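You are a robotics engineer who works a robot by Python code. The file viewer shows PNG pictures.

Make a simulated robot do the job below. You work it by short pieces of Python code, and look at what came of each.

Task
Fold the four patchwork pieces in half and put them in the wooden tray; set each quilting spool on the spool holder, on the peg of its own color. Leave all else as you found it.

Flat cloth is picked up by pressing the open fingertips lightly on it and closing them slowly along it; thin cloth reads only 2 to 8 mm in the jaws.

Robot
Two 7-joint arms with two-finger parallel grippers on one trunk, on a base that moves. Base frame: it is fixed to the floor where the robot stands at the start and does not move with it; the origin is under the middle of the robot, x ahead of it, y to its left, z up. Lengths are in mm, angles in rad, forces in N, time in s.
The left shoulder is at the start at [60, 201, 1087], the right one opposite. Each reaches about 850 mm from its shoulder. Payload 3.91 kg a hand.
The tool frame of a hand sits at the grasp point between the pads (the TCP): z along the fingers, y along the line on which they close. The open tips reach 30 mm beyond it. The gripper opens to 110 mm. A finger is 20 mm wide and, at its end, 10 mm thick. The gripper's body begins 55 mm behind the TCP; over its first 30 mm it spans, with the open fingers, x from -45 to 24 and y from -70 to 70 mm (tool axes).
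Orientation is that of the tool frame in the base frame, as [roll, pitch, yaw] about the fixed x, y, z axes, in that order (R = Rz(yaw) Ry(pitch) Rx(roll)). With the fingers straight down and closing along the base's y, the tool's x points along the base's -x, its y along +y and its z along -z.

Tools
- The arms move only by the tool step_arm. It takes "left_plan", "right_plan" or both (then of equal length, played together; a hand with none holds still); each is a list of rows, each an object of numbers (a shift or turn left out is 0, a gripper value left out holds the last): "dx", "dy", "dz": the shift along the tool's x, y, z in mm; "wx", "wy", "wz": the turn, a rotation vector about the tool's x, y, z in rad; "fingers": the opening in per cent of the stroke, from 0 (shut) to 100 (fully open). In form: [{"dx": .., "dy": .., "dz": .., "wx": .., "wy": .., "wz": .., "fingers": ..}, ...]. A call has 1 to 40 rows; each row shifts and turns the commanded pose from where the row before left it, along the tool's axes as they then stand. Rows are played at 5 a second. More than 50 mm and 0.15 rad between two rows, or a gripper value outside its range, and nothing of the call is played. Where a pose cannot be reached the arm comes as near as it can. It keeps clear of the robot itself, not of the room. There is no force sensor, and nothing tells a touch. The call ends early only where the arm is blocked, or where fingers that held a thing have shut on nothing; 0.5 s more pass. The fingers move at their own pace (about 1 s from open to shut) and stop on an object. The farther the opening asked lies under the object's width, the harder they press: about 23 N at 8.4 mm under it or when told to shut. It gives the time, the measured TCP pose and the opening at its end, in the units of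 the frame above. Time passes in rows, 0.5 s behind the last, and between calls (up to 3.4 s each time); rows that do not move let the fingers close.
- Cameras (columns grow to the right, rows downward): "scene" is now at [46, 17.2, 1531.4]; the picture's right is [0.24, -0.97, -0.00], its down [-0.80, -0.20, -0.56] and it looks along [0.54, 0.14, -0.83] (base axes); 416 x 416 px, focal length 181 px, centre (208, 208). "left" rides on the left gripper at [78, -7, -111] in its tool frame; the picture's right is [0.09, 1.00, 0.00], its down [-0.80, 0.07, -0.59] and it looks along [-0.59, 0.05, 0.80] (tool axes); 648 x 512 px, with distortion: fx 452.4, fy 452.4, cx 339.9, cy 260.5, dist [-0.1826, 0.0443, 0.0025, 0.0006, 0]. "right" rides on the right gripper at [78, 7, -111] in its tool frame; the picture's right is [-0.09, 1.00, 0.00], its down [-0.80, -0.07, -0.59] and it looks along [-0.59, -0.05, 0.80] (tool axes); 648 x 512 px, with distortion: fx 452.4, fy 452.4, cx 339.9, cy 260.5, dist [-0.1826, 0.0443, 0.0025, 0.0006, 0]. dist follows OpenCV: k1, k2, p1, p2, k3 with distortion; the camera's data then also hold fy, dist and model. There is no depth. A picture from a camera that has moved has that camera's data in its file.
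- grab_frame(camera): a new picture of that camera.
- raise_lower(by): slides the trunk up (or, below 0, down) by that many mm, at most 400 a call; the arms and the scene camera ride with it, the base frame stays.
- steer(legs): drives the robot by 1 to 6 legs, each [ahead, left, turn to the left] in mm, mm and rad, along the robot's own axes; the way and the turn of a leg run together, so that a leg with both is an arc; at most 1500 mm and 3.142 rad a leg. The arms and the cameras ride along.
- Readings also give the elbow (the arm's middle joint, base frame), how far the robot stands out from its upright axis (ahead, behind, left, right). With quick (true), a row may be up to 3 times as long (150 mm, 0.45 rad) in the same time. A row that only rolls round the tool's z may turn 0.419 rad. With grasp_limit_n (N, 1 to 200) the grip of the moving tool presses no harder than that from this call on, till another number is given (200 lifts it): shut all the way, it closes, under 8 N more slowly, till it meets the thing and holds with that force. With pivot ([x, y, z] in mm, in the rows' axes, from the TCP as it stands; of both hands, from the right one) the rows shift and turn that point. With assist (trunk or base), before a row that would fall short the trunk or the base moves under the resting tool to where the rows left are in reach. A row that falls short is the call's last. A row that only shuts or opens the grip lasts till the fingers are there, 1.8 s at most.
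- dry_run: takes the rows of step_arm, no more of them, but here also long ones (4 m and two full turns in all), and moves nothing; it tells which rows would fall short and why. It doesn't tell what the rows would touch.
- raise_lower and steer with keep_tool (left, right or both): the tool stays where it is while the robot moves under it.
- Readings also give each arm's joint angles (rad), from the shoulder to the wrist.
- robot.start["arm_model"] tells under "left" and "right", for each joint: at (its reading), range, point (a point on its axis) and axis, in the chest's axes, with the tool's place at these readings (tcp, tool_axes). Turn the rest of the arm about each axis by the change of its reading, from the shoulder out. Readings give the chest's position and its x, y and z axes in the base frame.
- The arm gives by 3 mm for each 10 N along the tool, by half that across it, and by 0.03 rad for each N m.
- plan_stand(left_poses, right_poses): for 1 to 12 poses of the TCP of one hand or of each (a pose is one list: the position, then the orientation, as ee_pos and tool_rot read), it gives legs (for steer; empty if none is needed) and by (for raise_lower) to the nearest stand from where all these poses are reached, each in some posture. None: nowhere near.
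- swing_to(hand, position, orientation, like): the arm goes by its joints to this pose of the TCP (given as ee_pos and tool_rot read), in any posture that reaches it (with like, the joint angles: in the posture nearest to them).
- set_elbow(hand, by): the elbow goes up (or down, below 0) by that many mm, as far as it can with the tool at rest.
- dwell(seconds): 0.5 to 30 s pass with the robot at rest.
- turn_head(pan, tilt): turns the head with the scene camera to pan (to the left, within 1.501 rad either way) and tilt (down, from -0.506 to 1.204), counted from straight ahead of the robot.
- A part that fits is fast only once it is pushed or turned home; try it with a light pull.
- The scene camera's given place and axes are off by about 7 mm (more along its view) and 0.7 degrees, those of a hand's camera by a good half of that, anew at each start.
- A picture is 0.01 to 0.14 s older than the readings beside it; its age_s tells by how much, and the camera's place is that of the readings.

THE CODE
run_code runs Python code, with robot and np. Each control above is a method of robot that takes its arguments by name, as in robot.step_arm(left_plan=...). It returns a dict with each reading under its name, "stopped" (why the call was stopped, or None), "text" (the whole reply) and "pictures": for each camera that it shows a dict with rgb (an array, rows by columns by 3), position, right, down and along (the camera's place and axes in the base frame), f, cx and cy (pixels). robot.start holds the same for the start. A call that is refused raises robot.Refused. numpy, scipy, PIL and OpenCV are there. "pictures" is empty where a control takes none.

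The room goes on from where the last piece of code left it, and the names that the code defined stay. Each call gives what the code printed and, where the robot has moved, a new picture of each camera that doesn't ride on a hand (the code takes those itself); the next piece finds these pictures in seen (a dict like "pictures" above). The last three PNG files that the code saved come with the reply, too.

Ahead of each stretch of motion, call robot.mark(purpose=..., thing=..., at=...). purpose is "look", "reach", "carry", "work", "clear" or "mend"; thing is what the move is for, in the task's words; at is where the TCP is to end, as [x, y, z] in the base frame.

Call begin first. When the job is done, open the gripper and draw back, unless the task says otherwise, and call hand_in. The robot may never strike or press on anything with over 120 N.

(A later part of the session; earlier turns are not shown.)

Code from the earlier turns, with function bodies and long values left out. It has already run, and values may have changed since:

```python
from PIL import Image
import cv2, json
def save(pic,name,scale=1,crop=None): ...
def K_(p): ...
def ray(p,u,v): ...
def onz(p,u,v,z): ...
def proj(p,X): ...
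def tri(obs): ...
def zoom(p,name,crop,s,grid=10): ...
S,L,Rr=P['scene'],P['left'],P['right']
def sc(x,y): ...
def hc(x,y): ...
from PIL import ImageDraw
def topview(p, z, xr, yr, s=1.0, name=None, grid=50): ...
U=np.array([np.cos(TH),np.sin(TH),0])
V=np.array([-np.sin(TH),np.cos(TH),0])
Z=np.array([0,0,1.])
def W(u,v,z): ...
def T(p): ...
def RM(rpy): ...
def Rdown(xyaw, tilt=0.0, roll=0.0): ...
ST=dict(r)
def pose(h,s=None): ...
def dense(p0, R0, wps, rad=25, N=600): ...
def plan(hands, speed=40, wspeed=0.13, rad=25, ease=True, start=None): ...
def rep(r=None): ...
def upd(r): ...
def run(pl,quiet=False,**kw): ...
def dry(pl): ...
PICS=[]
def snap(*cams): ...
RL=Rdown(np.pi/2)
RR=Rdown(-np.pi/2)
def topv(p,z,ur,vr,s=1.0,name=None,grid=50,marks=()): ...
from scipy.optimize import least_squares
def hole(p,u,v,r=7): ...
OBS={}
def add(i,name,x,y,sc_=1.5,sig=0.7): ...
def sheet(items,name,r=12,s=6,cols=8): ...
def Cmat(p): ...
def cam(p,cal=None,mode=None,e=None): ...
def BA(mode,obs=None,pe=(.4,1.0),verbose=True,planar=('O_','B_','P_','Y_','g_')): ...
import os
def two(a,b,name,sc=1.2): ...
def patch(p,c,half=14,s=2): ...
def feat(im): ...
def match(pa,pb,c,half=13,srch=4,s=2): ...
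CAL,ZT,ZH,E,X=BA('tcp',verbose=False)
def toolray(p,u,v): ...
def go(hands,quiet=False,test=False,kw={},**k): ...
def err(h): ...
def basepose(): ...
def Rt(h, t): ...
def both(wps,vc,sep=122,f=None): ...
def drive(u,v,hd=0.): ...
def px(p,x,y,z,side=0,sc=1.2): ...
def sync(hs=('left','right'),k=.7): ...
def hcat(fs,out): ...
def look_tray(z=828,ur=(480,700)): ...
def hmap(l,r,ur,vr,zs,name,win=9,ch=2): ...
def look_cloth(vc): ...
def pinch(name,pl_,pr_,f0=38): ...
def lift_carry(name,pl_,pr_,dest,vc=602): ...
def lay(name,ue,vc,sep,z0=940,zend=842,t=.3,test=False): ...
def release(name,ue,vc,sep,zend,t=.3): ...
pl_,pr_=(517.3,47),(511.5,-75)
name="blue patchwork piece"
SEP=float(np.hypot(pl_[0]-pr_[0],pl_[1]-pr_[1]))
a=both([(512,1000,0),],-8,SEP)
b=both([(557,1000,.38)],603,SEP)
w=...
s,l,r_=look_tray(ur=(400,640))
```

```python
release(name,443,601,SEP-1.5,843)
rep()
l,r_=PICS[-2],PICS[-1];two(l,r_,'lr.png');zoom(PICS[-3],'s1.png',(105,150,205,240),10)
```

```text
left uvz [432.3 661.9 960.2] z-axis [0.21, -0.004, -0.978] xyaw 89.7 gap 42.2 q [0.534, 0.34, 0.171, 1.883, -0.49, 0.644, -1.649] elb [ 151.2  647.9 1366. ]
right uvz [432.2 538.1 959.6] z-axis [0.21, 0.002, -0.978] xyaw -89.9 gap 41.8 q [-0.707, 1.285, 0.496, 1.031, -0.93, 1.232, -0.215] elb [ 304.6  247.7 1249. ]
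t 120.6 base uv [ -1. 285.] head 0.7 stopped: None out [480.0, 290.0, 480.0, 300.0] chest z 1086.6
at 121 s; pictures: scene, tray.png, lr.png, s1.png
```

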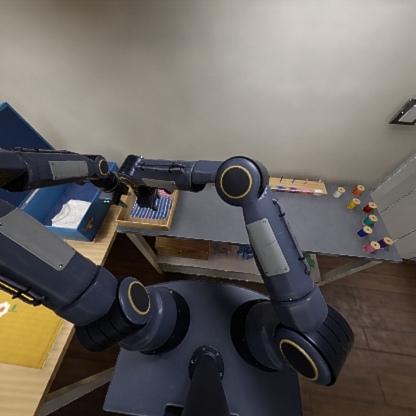

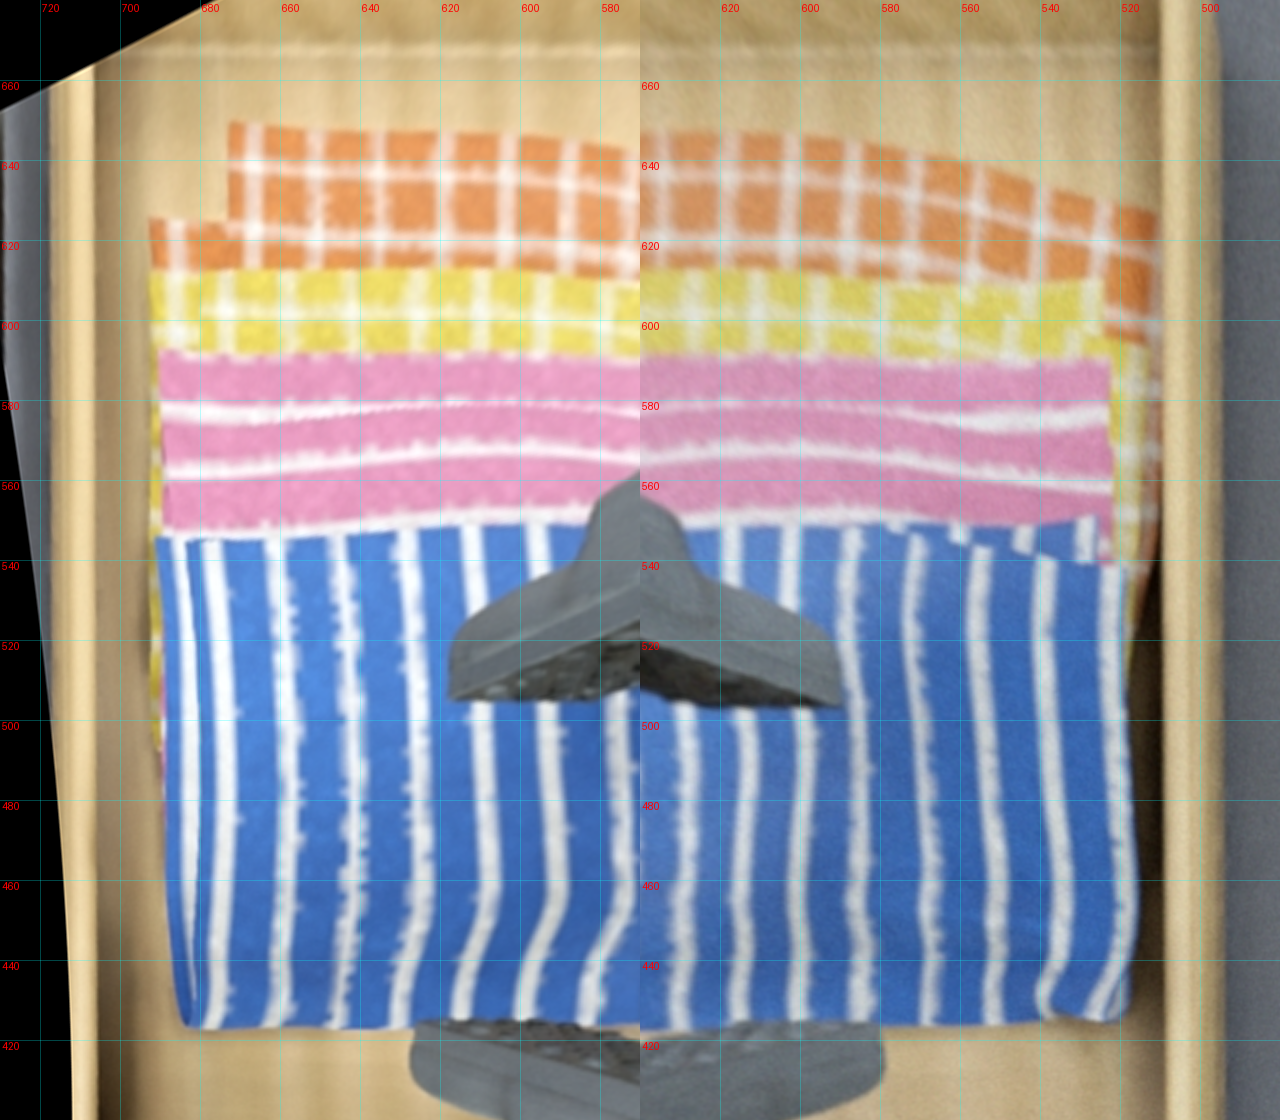

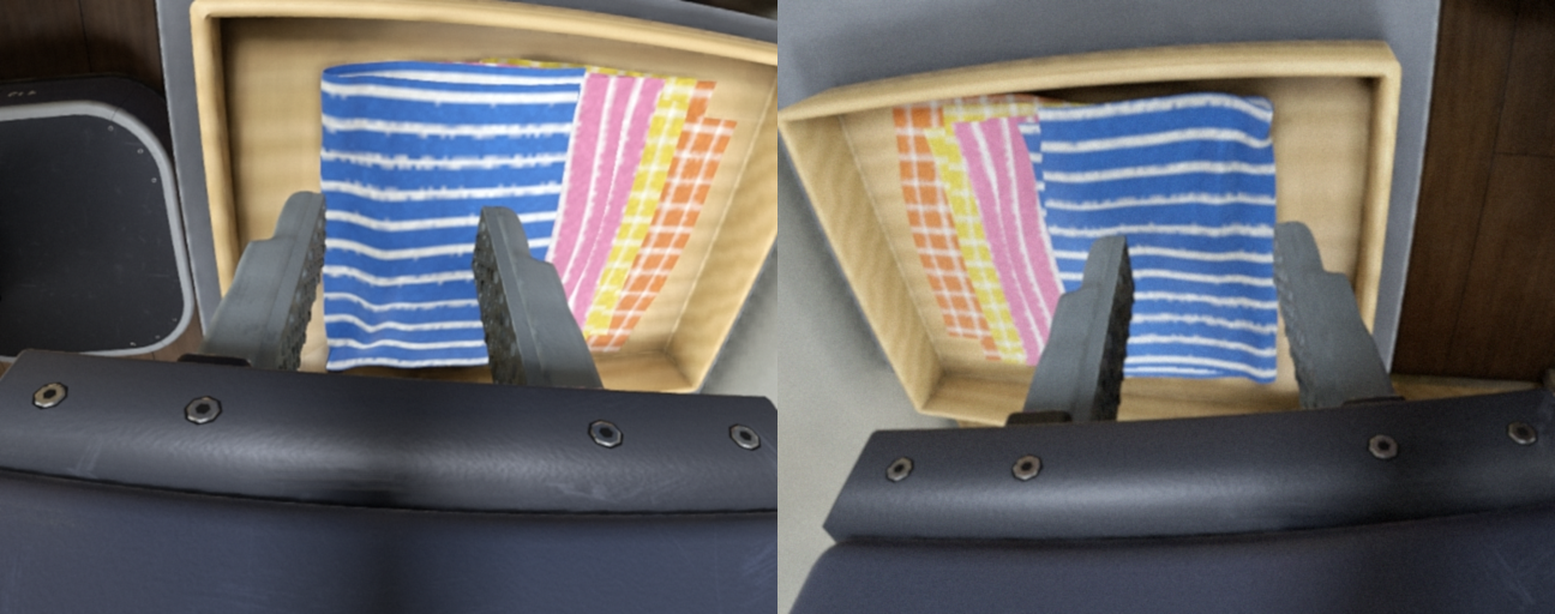

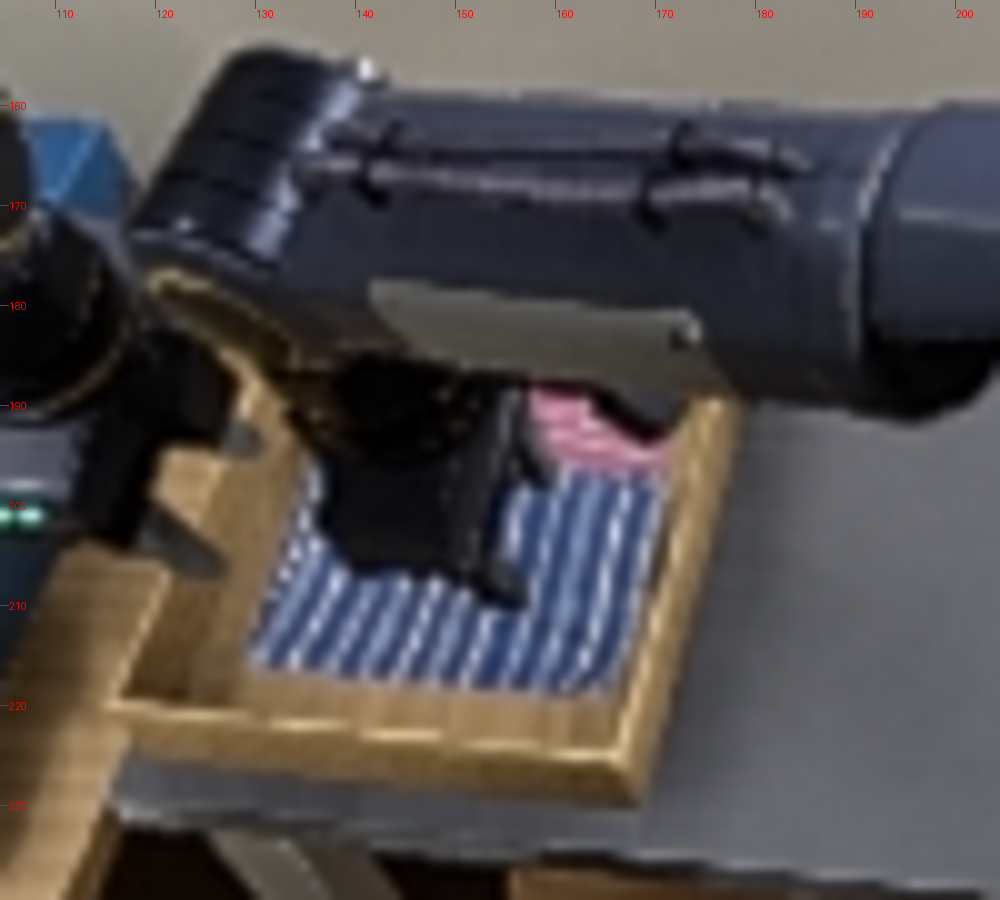

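```python
print([(p['id'],p['cam'][0],T(p['tcp']).round().tolist()) for p in PICS if p['cam']!='scene' and p['tcp'][2]>980 and T(p['tcp'])[1]<500])
ids=[p['id'] for p in PICS if p['cam']!='scene' and p['tcp'][2]>980 and T(p['tcp'])[1]<500 and p['id']>5]
strips=[]
for i in ids:
    im=topv(cam(PICS[i]),843,(640,770),(-300,470),2,'tmp.png',grid=50);im=Image.open('tmp.png').copy();ImageDraw.Draw(im).text((30,240),str(i),fill=(255,255,0));strips.append(np.array(im))
os.remove('tmp.png')
Image.fromarray(np.vstack(strips[:4])).save('a.png');Image.fromarray(np.vstack(strips[4:8])).save('b.png');Image.fromarray(np.vstack(strips[8:])).save('c.png')
```

```text
[(0, 'l', [377.0, 16.0, 1025.0]), (1, 'r', [350.0, -390.0, 988.0]), (3, 'l', [369.0, 78.0, 1025.0]), (4, 'r', [409.0, -326.0, 988.0]), (6, 'l', [513.0, -140.0, 1000.0]), (7, 'r', [513.0, -270.0, 1001.0]), (17, 'l', [509.0, -150.0, 1031.0]), (18, 'r', [509.0, -271.0, 1031.0]), (20, 'l', [508.0, 212.0, 1030.0]), (21, 'r', [510.0, 90.0, 1031.0]), (35, 'l', [514.0, 448.0, 985.0]), (36, 'r', [513.0, 328.0, 985.0]), (50, 'l', [511.0, 249.0, 987.0]), (51, 'r', [513.0, 130.0, 985.0]), (65, 'l', [509.0, 51.0, 986.0]), (66, 'r', [510.0, -68.0, 985.0])]
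at 121 s; pictures: a.png, b.png, c.png
```

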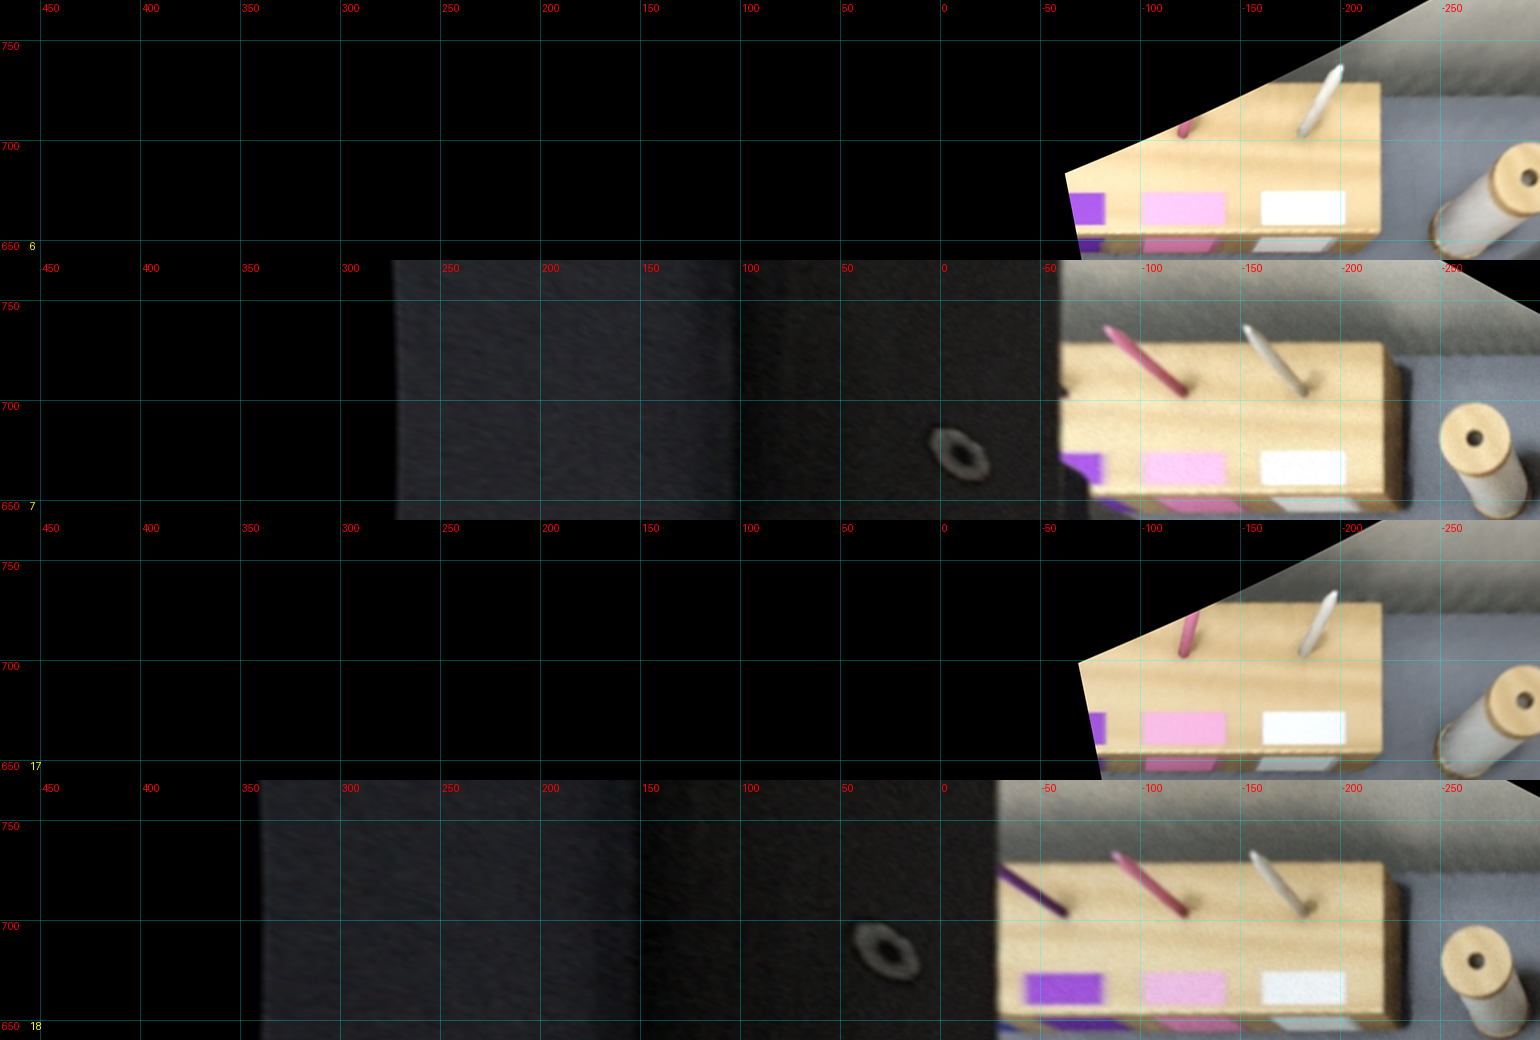

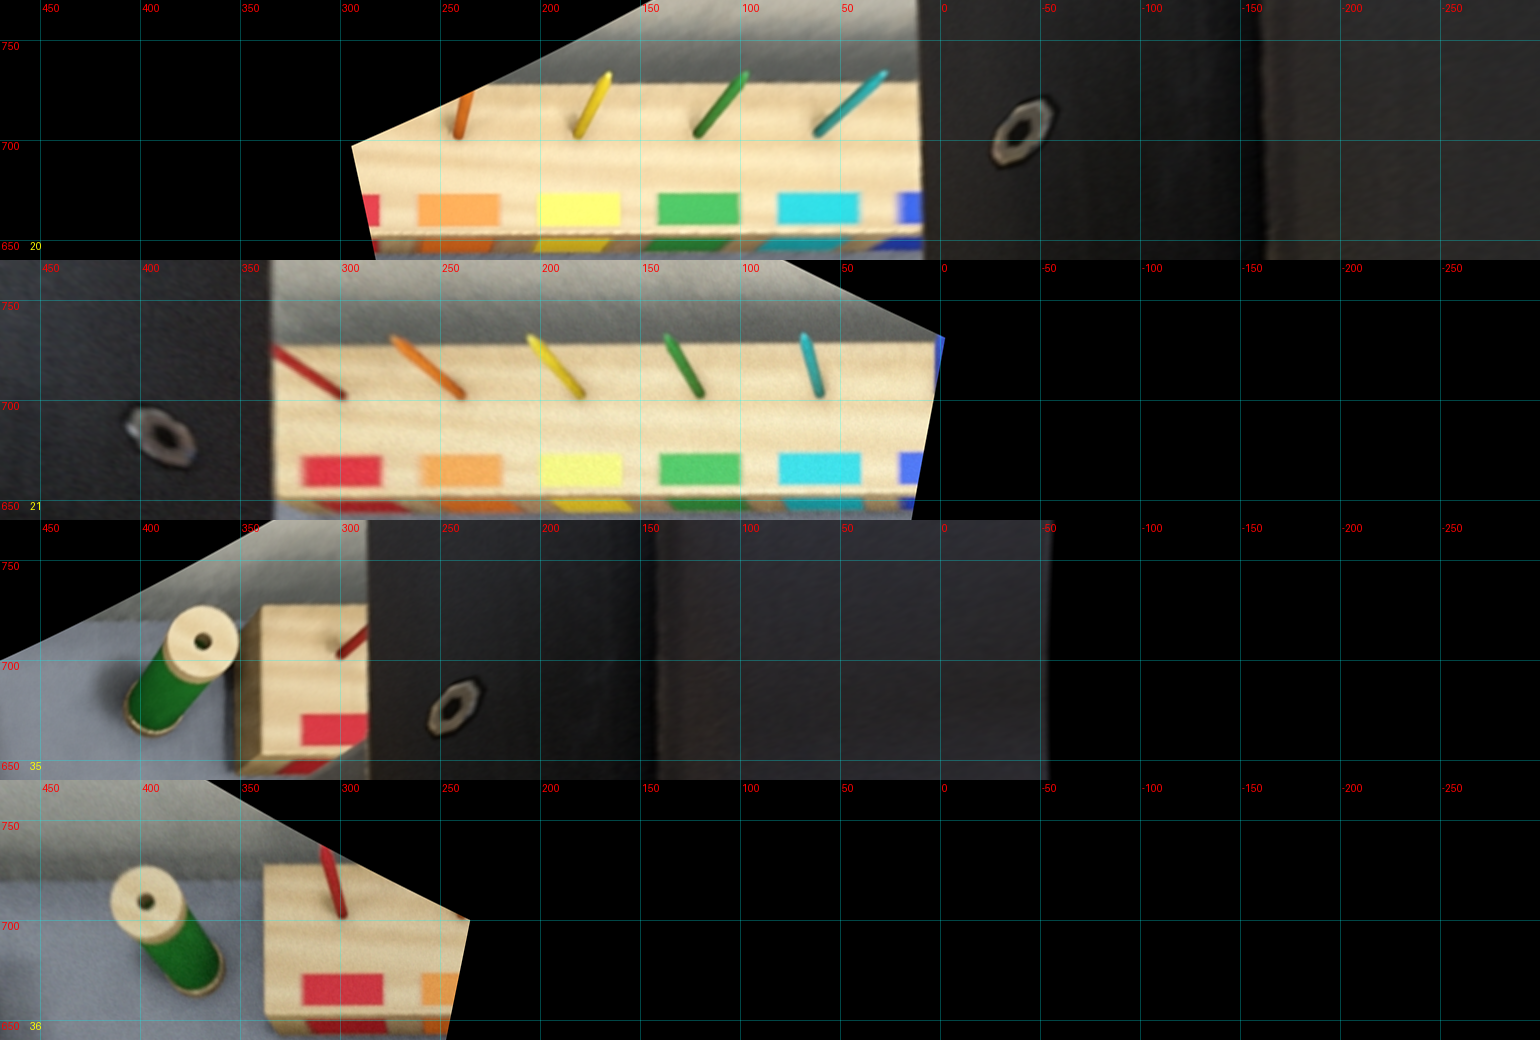

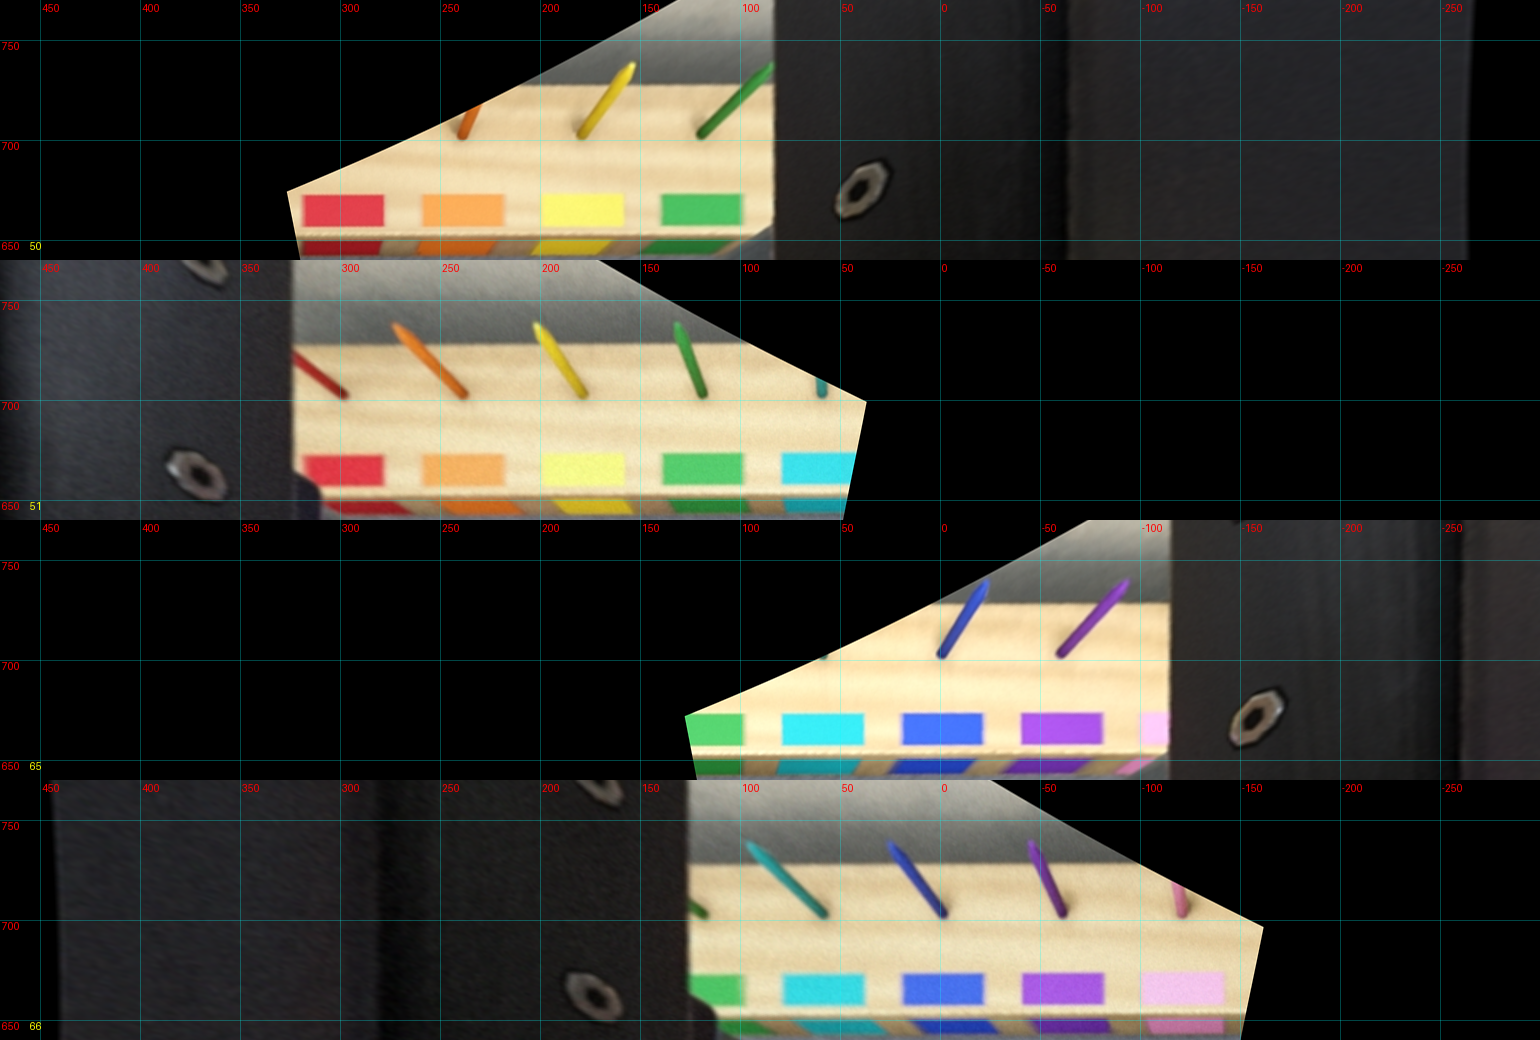

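```python
ZH=866.6
def hp(i,x,y,sc=1.2,side=0,r=7):
    p=PICS[i];u,v=hole(p,(x-777.6*side)/sc-.5,y/sc-.5,r);return T(onz(cam(p),u,v,ZH))
for n in('h_pink','h_purple','h_blue','h_teal','h_white','h_yellow'):
    print(n,[T(onz(cam(PICS[i]),o[0],o[1],ZH)) for i,o in OBS[n].items()])
for i,g in((35,(693,383)),(36,(693,383))):
    u,v=proj(cam(PICS[i]),W(*g,ZH))[0];u,v=hole(PICS[i],u,v,9);print('green',T(onz(cam(PICS[i]),u,v,ZH)))
# wall from the light switch in scene pictures
sw=[(PICS[2],815/2.5,265/2.5)]
sl=[p for p in PICS if p['cam']=='scene'][-1]
zoom(PICS[2],'z1.png',(295,80,355,130),10);zoom(sl,'z2.png',(356,90,416,140),10);hcat(['z1.png','z2.png'],'z3.png')
topv(PICS[16],ZH,(330,780),(-480,-200),2.5,'t1.png');topv(cam(PICS[4]),ZH,(330,780),(-480,-200),2.5,'t2.png');topv(cam(PICS[18]),ZH,(330,780),(-480,-200),2.5,'t4.png');hcat(['t1.png','t2.png','t4.png'],'t3.png')
for x,y in[(412,243),(375,242),(360,262),(349,298),(320,303),(262,440)]:
    o,d=toolray(PICS[6],*hc(x,y));print(o+d*(10-o[0])/d[0])
```

```text
h_pink [array([ 394.1, -326.2,  866.6]), array([ 394.5, -326.4,  866.6])]
h_purple [array([ 419.2, -384.6,  866.6]), array([ 419.5, -384.9,  866.6])]
h_blue [array([ 460.4, -322.1,  866.6]), array([ 460.8, -322.4,  866.6]), array([ 460.5, -322.4,  866.6]), array([ 460.8, -322. ,  866.6])]
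h_teal [array([ 522.7, -366.3,  866.6])]
h_white [array([ 666.1, -274.7,  866.6]), array([ 666. , -274.5,  866.6])]
h_yellow [array([ 605.5, -323.8,  866.6])]
green [690.5 383.  866.6]
green [690.5 383.  866.6]
[ 10.  -21.   28.3]
[ 10.  -29.   27.5]
[ 10.  -30.4  17.2]
[ 10.  -29.6   1.8]
[ 10.  -34.6  -0.7]
[ 10.  -33.9 -39.5]
at 121 s; pictures: z3.png
```

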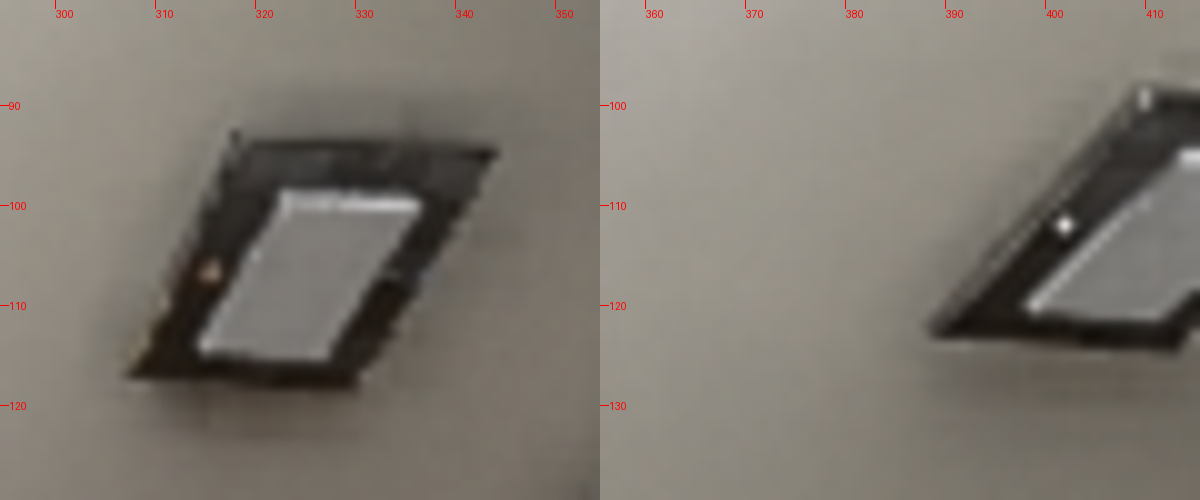

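```python
for a,b in[((307,117),(388.2,123)),((314,114.7),(398,120.5)),((330,118.5),(413.5,124.5))]:
    X_,e=tri([(PICS[2],*a),(sl,*b)]);print(T(X_),e)
Image.open('t3.png').save('t5.png')
```

```text
[ 743.4 -296.9 1155.1] [1.6, 1.6]
[ 733.2 -313.  1171. ] [1.0, 1.0]
[ 735.2 -376.5 1159. ] [1.1, 1.1]
at 121 s; pictures: none, as the robot has not moved
```

```python
topv(PICS[22],ZH,(330,780),(-480,-240),2.2,'t1.png');topv(cam(PICS[4]),ZH,(330,780),(-480,-240),2.2,'t2.png');topv(cam(PICS[17]),ZH,(330,780),(-480,-240),2.2,'t4.png');hcat(['t1.png','t2.png','t4.png'],'u3.png')
print(px(PICS[4],436,466,ZT+3,sc=1.5),px(PICS[4],460,358,ZT+3,sc=1.5),px(PICS[17],603,376,ZT+3),px(PICS[18],815,0,ZH,1))
```

```text
[ 575.4 -387.6  824.2] [ 505.9 -364.7  824.2] [ 687.4 -355.5  824.2] [ 690.7 -360.9  866.6]
at 121 s; pictures: u3.png
```

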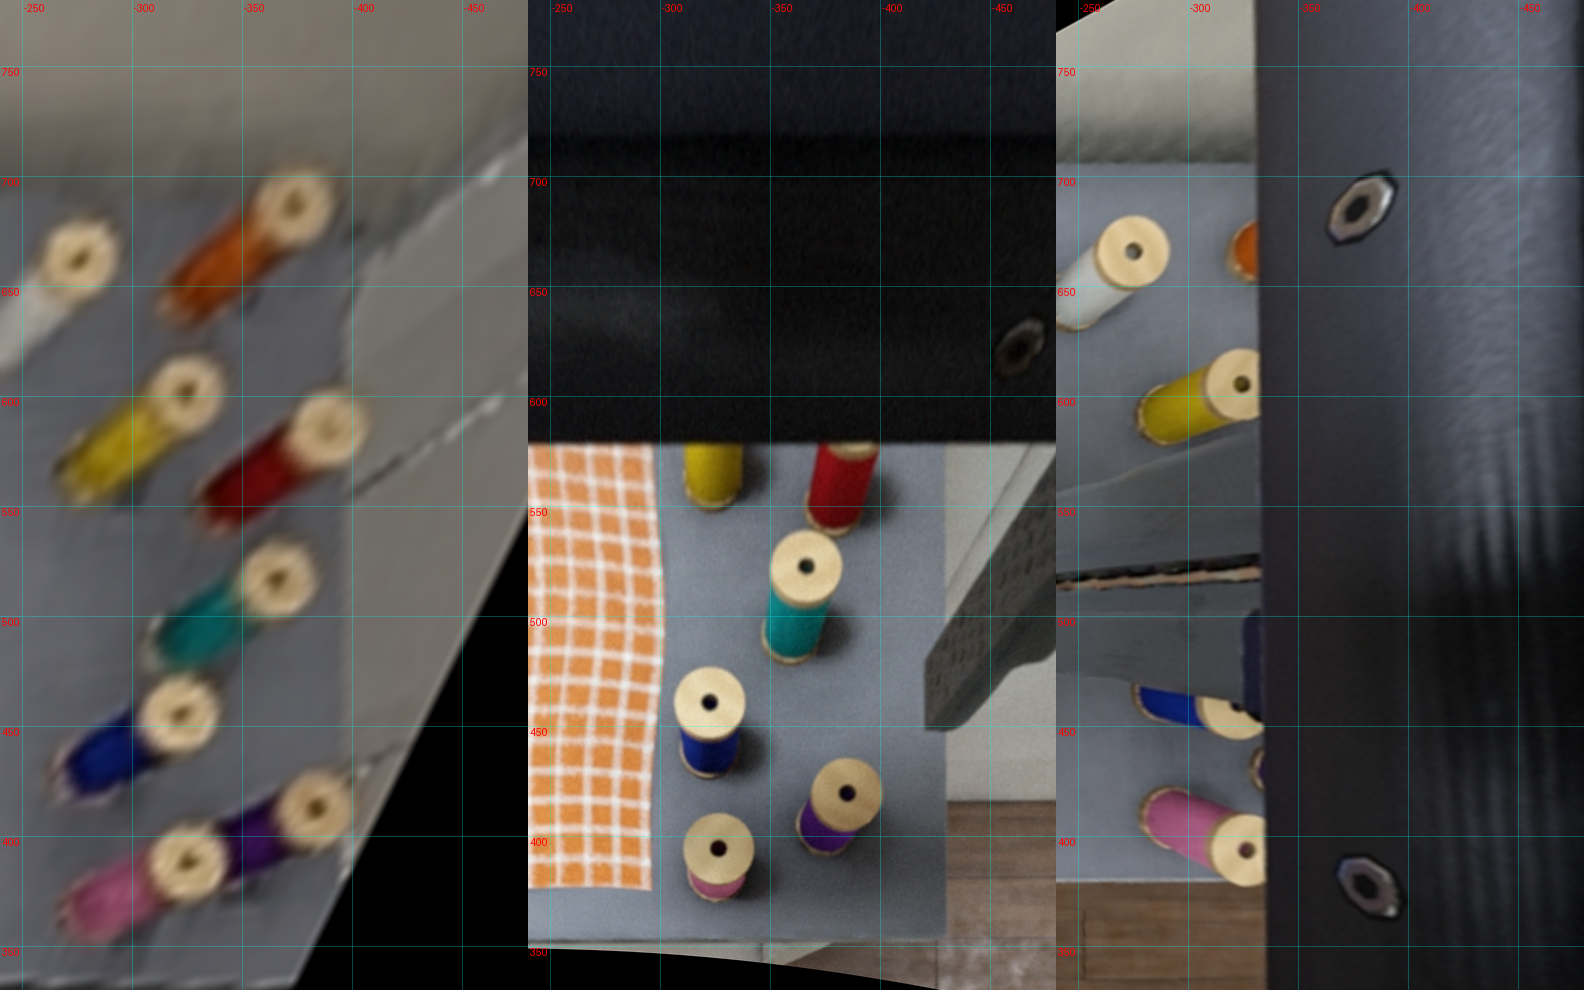

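```python
SP={'green':(690.5,383),'pink':(394.4,-326.3),'purple':(419.4,-384.7),'blue':(460.6,-322.2),'teal':(522.7,-366.3),'yellow':(605.5,-323.8),'red':(590.5,-389.5),'white':(666,-274.6),'orange':(690,-375)}
PEG={c:np.array([703.4-0.7*k/8,-181+60*k]) for k,c in enumerate(['white','pink','purple','blue','teal','green','yellow','orange','red'])}
TILT=.61
def Rs(yaw=0.,t=TILT): return Rdown(np.pi+np.radians(yaw),t)
def tcp_for(G,R,back=0.): return W(*G)-R[:,2]*(12+back)
o,d=ray(S,361,167);o,d=T(o),T(d);print('door knob',o+d*(700-o[0])/d[0])
R=Rs(12);G=(*SP['green'],ZH-12)
w={'right':[(tcp_for(G,R,70),R,42)],'left':[(W(375,650,1020),RL,100)]}
w2={'right':w['right']+[(tcp_for(G,R),R),(tcp_for(G,R)+Z*70,R),(tcp_for((*PEG['green'],935),Rs(0)),Rs(0)),(tcp_for((*PEG['green'],877),Rs(0)),Rs(0))],'left':w['left']*5}
go(w2,test=True)
```

```text
door knob [ 700.  -624.9  966.2]
23 every row is in reach
at 121 s; pictures: scene
```

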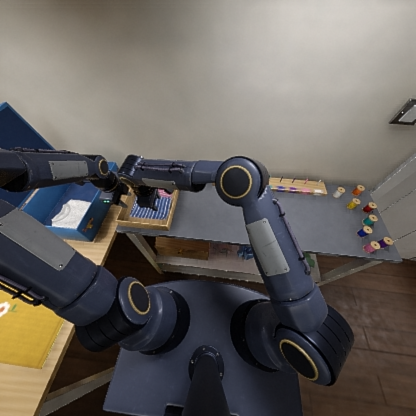

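```python
robot.mark(purpose="reach",thing="green quilting spool",at=tcp_for(G,R).tolist())
go(w);print(err('right'))
s,r_=snap('scene','right')
def circ(c,rad,ax=Z,n=72):
    ax=ax/np.linalg.norm(ax);a=np.cross(ax,U);a/=np.linalg.norm(a);b=np.cross(ax,a);t=np.linspace(0,2*np.pi,n+1)
    return c+rad*(np.outer(np.cos(t),a)+np.outer(np.sin(t),b))
def overlay(p,curves,name,crop=(0,0,648,400),s=2,flip=True):
    im=Image.fromarray(p['rgb']).crop(crop);im=im.resize((im.width*s,im.height*s),Image.BICUBIC);d=ImageDraw.Draw(im)
    for c in curves:
        uv=(proj(p,c)-crop[:2]+.5)*s
        for x,y in uv: d.ellipse([x-.8,y-.8,x+.8,y+.8],fill=(0,255,255))
    if flip: im=im.rotate(180)
    im.save(name)
def spool_curves(top,ax=Z,rad=16,h=45.4): return [circ(top,rad,ax,36),circ(top,3.75,ax,12),circ(top-ax*h,rad,ax,36)]
def peg_curves(cs=PEG): return [np.array([W(*PEG[c],z) for z in(843,852,861,870,880)]) for c in cs]
q=cam(r_);overlay(q,spool_curves(W(*SP['green'],ZH))+peg_curves(['red','orange']),'r.png')
c=proj(q,W(*SP['green'],845))[0].astype(int);overlay(q,spool_curves(W(*SP['green'],ZH)),'z.png',(c[0]-70,c[1]-80,c[0]+70,c[1]+80),6)
```

```text
rows 12
left uvz [ 374.8  650.1 1019.5] z-axis [0.0, 0.0, -1.0] xyaw 90.1 gap 109.8 q [0.487, 0.178, 0.192, 1.881, -0.436, 1.019, -1.658] elb [ 107.7  624.8 1389. ]
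right uvz [645.7 372.5 921.9] z-axis [0.562, 0.117, -0.819] xyaw -168.1 gap 46.0 q [-0.452, 1.164, 0.061, 1.183, -1.052, 0.557, 1.014] elb [ 338.2  164.9 1258. ]
t 123.5 base uv [ -1. 285.] head 0.7 stopped: None out [680.0, 290.0, 470.0, 290.0] chest z 1085.8
(array([ 1.1, -0.7,  0.1]), array([-1.1, -1.2, -2.3]))
at 123 s; pictures: scene, r.png, z.png
```

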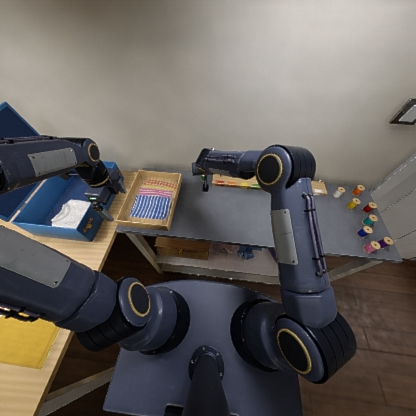

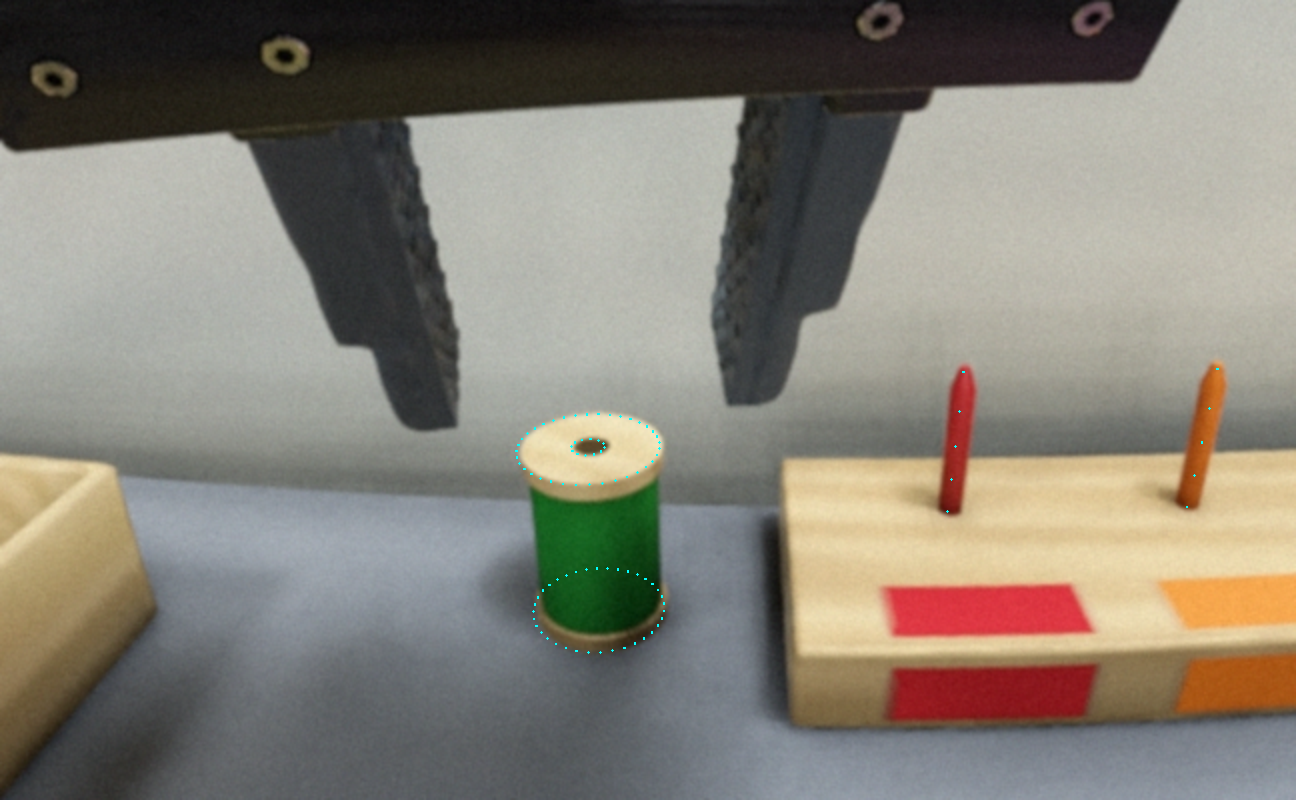

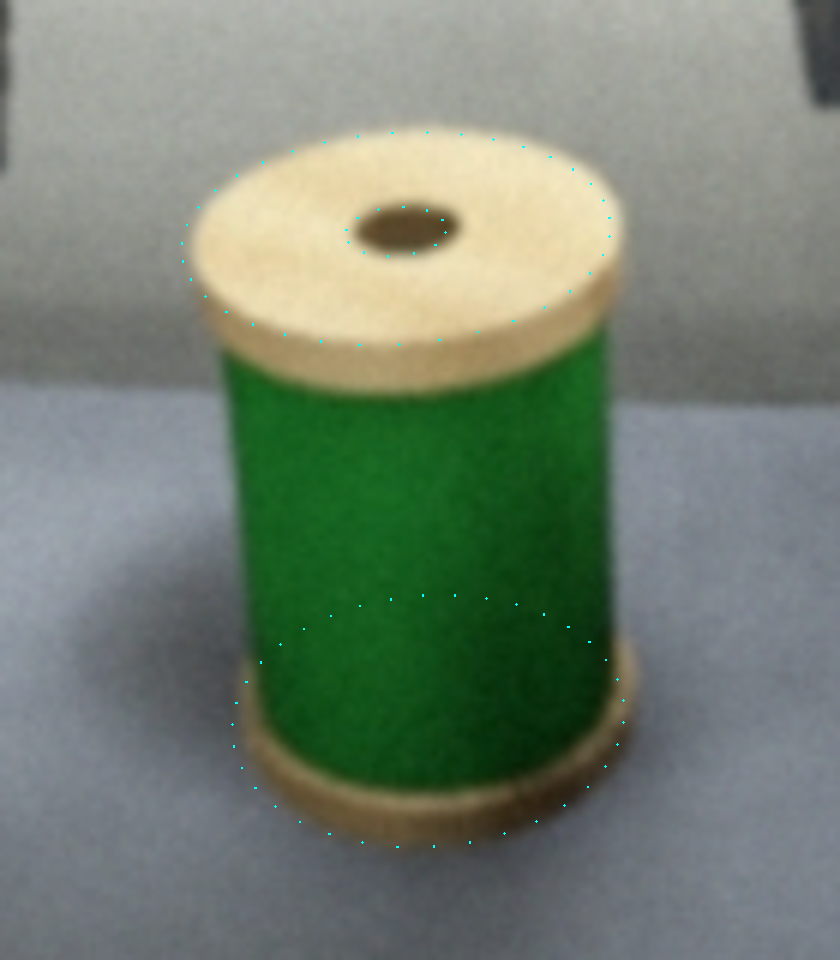

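```python
def edges(q,img,X,Tn,rng):
    uv=proj(q,X);t=proj(q,X+Tn*.5)-uv;t/=np.linalg.norm(t,axis=1)[:,None];n=np.stack([-t[:,1],t[:,0]],1)
    ss=np.arange(-rng-1,rng+1.01,.25);prof=0
    for a in(-1,0,1):
        g=(uv[:,None]+ss[None,:,None]*n[:,None]+a*t[:,None]).astype(np.float32)
        prof=prof+cv2.remap(img,g[...,0],g[...,1],cv2.INTER_LINEAR,borderMode=cv2.BORDER_REPLICATE)/3
    G=np.linalg.norm(prof[:,8:]-prof[:,:-8],axis=2);sg=ss[4:-4]
    k=(G*np.exp(-(sg/(1.5*rng))**2)).argmax(1);gm=G[np.arange(len(k)),k]
    wgt=np.clip(G-.75*gm[:,None],0,None)*(abs(sg[None]-sg[k][:,None])<=1.5)
    off=(wgt*sg).sum(1)/(wgt.sum(1)+1e-9)
    ok=(gm>12)&(k>0)&(k<len(sg)-1)&(uv[:,0]>5)&(uv[:,0]<642)&(uv[:,1]>5)&(uv[:,1]<345+uv[:,0]*-0.05*(1 if q['cam']=='right' else 1))
    return uv+off[:,None]*n,n,ok
def track(q,model,x0,sig,mask=None,rngs=(7,4,2.5,2),name=None):
    img=cv2.GaussianBlur(q['rgb'].astype(np.float32),(0,0),.8);x=np.array(x0,float);x0=x.copy()
    for rng in rngs:
        X,Tn=model(x);m,n,ok=edges(q,img,X,Tn,rng)
        if mask is not None:
            uv=np.clip(proj(q,X).round().astype(int),0,[647,511]);ok&=mask[uv[:,1],uv[:,0]]==0
        f=lambda x:np.r_[((proj(q,model(x)[0])-m)*n).sum(1)[ok]/.5,(x-x0)/sig]
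        sol=least_squares(f,x,loss='cauchy',f_scale=1.5);x=sol.x
    res=sol.fun[:ok.sum()]*.5;sd=np.sqrt(np.diag(np.linalg.inv(sol.jac.T@sol.jac)))
    return x,sd,(int(ok.sum()),round(float(np.median(abs(res))),2),round(float((abs(res)<1).mean()),2)),model(x)[0][ok]
SH=45.6
def spool_axis(x): a=Z+U*x[3]/1000+V*x[4]/1000;return a/np.linalg.norm(a)
def spool_model(q,held=False):
    def m(x):
        ax=spool_axis(x);top=W(*x[:3])+ax*SH/2;R0,R1,Rh,H=(x[5:9] if len(x)>5 else (16,14.5,3.9,SH))
        a=q['position']-top;a-=ax*(a@ax);D=np.linalg.norm(a);a/=D;b=np.cross(ax,a);Xs=[];Ts=[]
        def arc(h,r,a0,a1,n):
            t=np.radians(np.linspace(a0,a1,n));Xs.append(top-ax*h+r*(np.outer(np.cos(t),a)+np.outer(np.sin(t),b)));Ts.append(-np.outer(np.sin(t),a)+np.outer(np.cos(t),b))
        arc(0,R0,-180,172,45);arc(0,Rh,0,340,18);arc(4,R0,-55,55,15);arc(H-4,R1,-60,60,15);arc(H,R0,-80,80,25)
        for sg in(1,-1):
            t=sg*np.arccos(R1/D);hs=np.linspace(9,H-9,14);Xs.append(top-np.outer(hs,ax)+R1*(np.cos(t)*a+np.sin(t)*b));Ts.append(np.tile(ax,(14,1)))
        return np.vstack(Xs),np.vstack(Ts)
    return m
def holder_model(q,cs):
    def m(x):
        d=W(*x[:3]);Xs=[];Ts=[];Rp,ul,hl,wl,zl=(x[3:8] if len(x)>3 else HM)
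        for c in cs:
            p=W(*PEG[c],843)+d;a=q['position']-p;a[2]=0;a/=np.linalg.norm(a);b=np.cross(Z,a);hs=np.linspace(5,29,12)
            for sg in(1,-1): Xs.append(p+np.outer(hs,Z)+sg*Rp*b);Ts.append(np.tile(Z,(12,1)))
            for sg in(1,-1):
                Xs.append(p+Z*zl+U*(ul+sg*hl)+np.outer(np.linspace(-18,18,12),V));Ts.append(np.tile(V,(12,1)))
                Xs.append(p+Z*zl+V*sg*wl+np.outer(ul+np.linspace(-5.5,5.5,7),U));Ts.append(np.tile(U,(7,1)))
        return np.vstack(Xs),np.vstack(Ts)
    return m
HM=(2.6,-38,8,21,0)
np.set_printoptions(precision=2)
q=cam(r_)
x,sd,st,pts=track(q,spool_model(q),[*SP['green'],ZH-SH/2,0,0,16,14.5,3.9,SH],np.array([3,3,3,1,1,.01,1,1,1]));print(x,sd,st)
x,sd,st,pts=track(q,spool_model(q),[*SP['green'],ZH-SH/2,0,0],np.array([3,3,3,50,50]));print(x,sd,st)
x2,sd,st,pts2=track(q,holder_model(q,['red','orange']),[0,0,0,*HM],np.array([3,3,3,1,.01,1,1,.01]));print(x2,sd,st)
for i,cs in((20,['orange','yellow','green','teal']),(21,['red','orange','yellow','green','teal']),(51,['orange','yellow','green']),(65,['blue','purple']),(66,['teal','blue','purple']),(18,['pink','white']),(7,['pink','white']),(6,['white'])):
    qq=cam(PICS[i]);xx,sd,st,_=track(qq,holder_model(qq,cs),[0,0,0,*HM],np.array([3,3,3,1,2,1,1,.01]),rngs=(3,2,2));print(i,xx,sd,st)
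overlay(q,[pts,pts2],'r.png')
```

```text
[690.14 382.06 844.19  -0.05   0.59  16.    14.51   3.73  45.42] [0.43 0.09 0.25 0.97 1.06 0.01 0.05 0.08 0.15] (146, 0.09, 1.0)
[690.49 382.11 844.02  -1.93   2.34] [0.2  0.05 0.15 2.31 1.93] (146, 0.14, 1.0)
[  1.58  -0.79  -0.05   2.79 -38.     7.97  20.27  -0.  ] [0.22 0.09 0.18 0.04 0.01 0.07 0.06 0.01] (108, 0.22, 1.0)
20 [  1.17   1.84  -0.11   2.8  -38.51   8.03  20.43  -0.  ] [0.13 0.08 0.21 0.04 0.12 0.05 0.06 0.01] (239, 0.14, 1.0)
21 [  0.59   1.4   -0.86   2.75 -37.73   7.97  20.43  -0.  ] [0.12 0.07 0.19 0.04 0.12 0.06 0.06 0.01] (274, 0.2, 1.0)
51 [  0.69  -0.01  -0.67   2.78 -37.72   8.04  20.4   -0.  ] [0.19 0.12 0.24 0.04 0.15 0.05 0.1  0.01] (186, 0.15, 1.0)
65 [  1.78  -0.79  -1.39   2.78 -38.3    7.98  20.32  -0.  ] [0.36 0.26 0.46 0.05 0.16 0.06 0.09 0.01] (124, 0.09, 1.0)
66 [  0.54  -0.08  -0.68   2.66 -37.68   7.89  20.4   -0.  ] [0.18 0.12 0.24 0.04 0.12 0.05 0.07 0.01] (186, 0.1, 1.0)
18 [  0.09  -1.6    1.18   2.53 -37.96   8.19  20.59   0.  ] [0.48 0.48 0.74 0.07 0.19 0.08 0.14 0.01] (123, 0.14, 0.96)
7 [  0.23  -1.18   0.83   2.59 -37.93   8.37  20.89   0.  ] [0.47 0.49 0.73 0.07 0.2  0.08 0.17 0.01] (124, 0.2, 0.94)
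6 [  0.7   -0.07   0.78   2.39 -38.28   8.48  21.03   0.  ] [1.69 0.98 2.3  0.08 0.4  0.11 0.2  0.01] (62, 0.07, 1.0)
at 123 s; pictures: r.png
```

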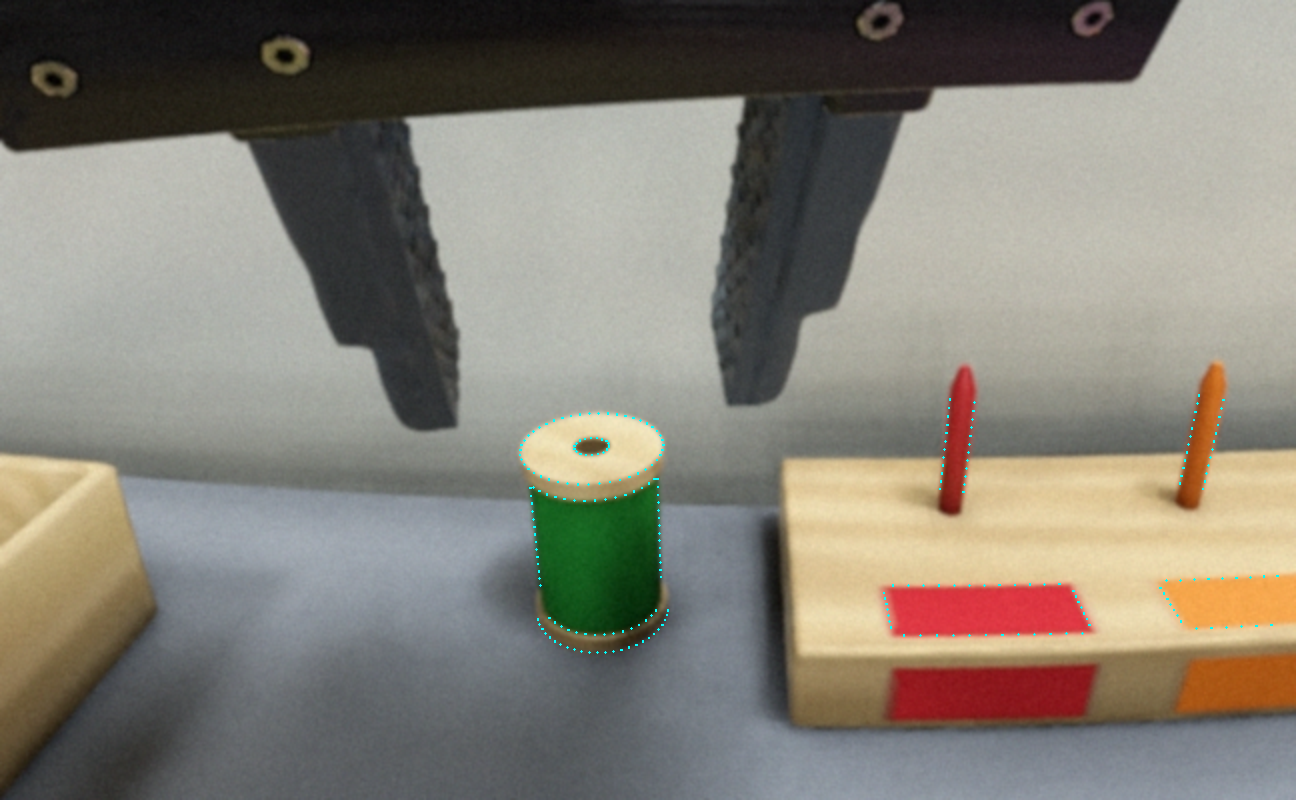

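```python
HM=(2.75,-38,8,20.4,0)
for c in PEG: PEG[c]=PEG[c]+[.6,0]
def resync(h='right',k=.5): sync((h,),k)
def fit_free(c,p):
    q=cam(p);x,sd,st,pts=track(q,spool_model(q),[*SP[c],ZH-SH/2+.2,0,0],np.array([4,4,.6,3,3]),rngs=(10,6,4,2.5,2))
    print(c,'at',x,st);return x,st,pts
def grasp(c,xy,R):
    G=(*xy,ZH-12);robot.mark(purpose="reach",thing=c+" quilting spool",at=tcp_for(G,R).tolist())
    resync();go({'right':[(tcp_for(G,R),R)]},speed=20,quiet=True);print('at grasp',err('right'))
    run({'right_plan':[{'fingers':0.}]},quiet=True);print('gap',ST['right_finger_gap'],err('right'))
def fmask(p,pad=1.5):
    q=cam(p);m=np.zeros((512,648),np.uint8);g=p['gap']/2
    for sg in(1,-1):
        for z0,z1,th in((-60,0,15),(0,30,10)):
            c=np.array([[x,sg*y,z] for x in(-10-pad,10+pad) for y in(g-pad,g+th+pad) for z in(z0-pad,z1+pad)])
            cv2.fillConvexPoly(m,cv2.convexHull(proj(q,p['tcp']+c@p['R'].T).round().astype(np.int32)),1)
    return m
def fit_held(p,x0=None,pad=1.0):
    q=cam(p);ax=p['R']@np.array([-np.sin(TILT),0,-np.cos(TILT)]);c=p['tcp']+p['R'][:,2]*12+ax*(12-SH/2)
    x,sd,st,pts=track(q,spool_model(q),[*T(c),*(T(ax)[:2]*1000)],np.array([3,3,3,100,30]),mask=fmask(p,pad),rngs=(10,6,4,2.5,2))
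    ax=spool_axis(x);c=W(*x[:3]);print('held',x,'sd',sd,st,'in tool',p['R'].T@(c-p['tcp']),p['R'].T@ax)
    return c,ax,pts
grasp('green',(690.5,382.1),R)
r_,=snap('right');c_,ax_,pts=fit_held(r_);overlay(cam(r_),[pts],'r.png')
```

```text
at grasp (array([-0.6 ,  0.13,  0.16]), array([-2.67, -1.59, -2.46]))
gap 29.9 (array([-0.42, -0.  ,  0.06]), array([-4.69,  0.02, -1.6 ]))
held [690.26 382.52 843.98   1.44  10.49] sd [0.13 0.05 0.06 2.14 2.27] (91, 0.17, 0.99) in tool [ 5.88  0.48 20.92] [-0.57  0.01 -0.82]
at 126 s; pictures: scene, r.png
```

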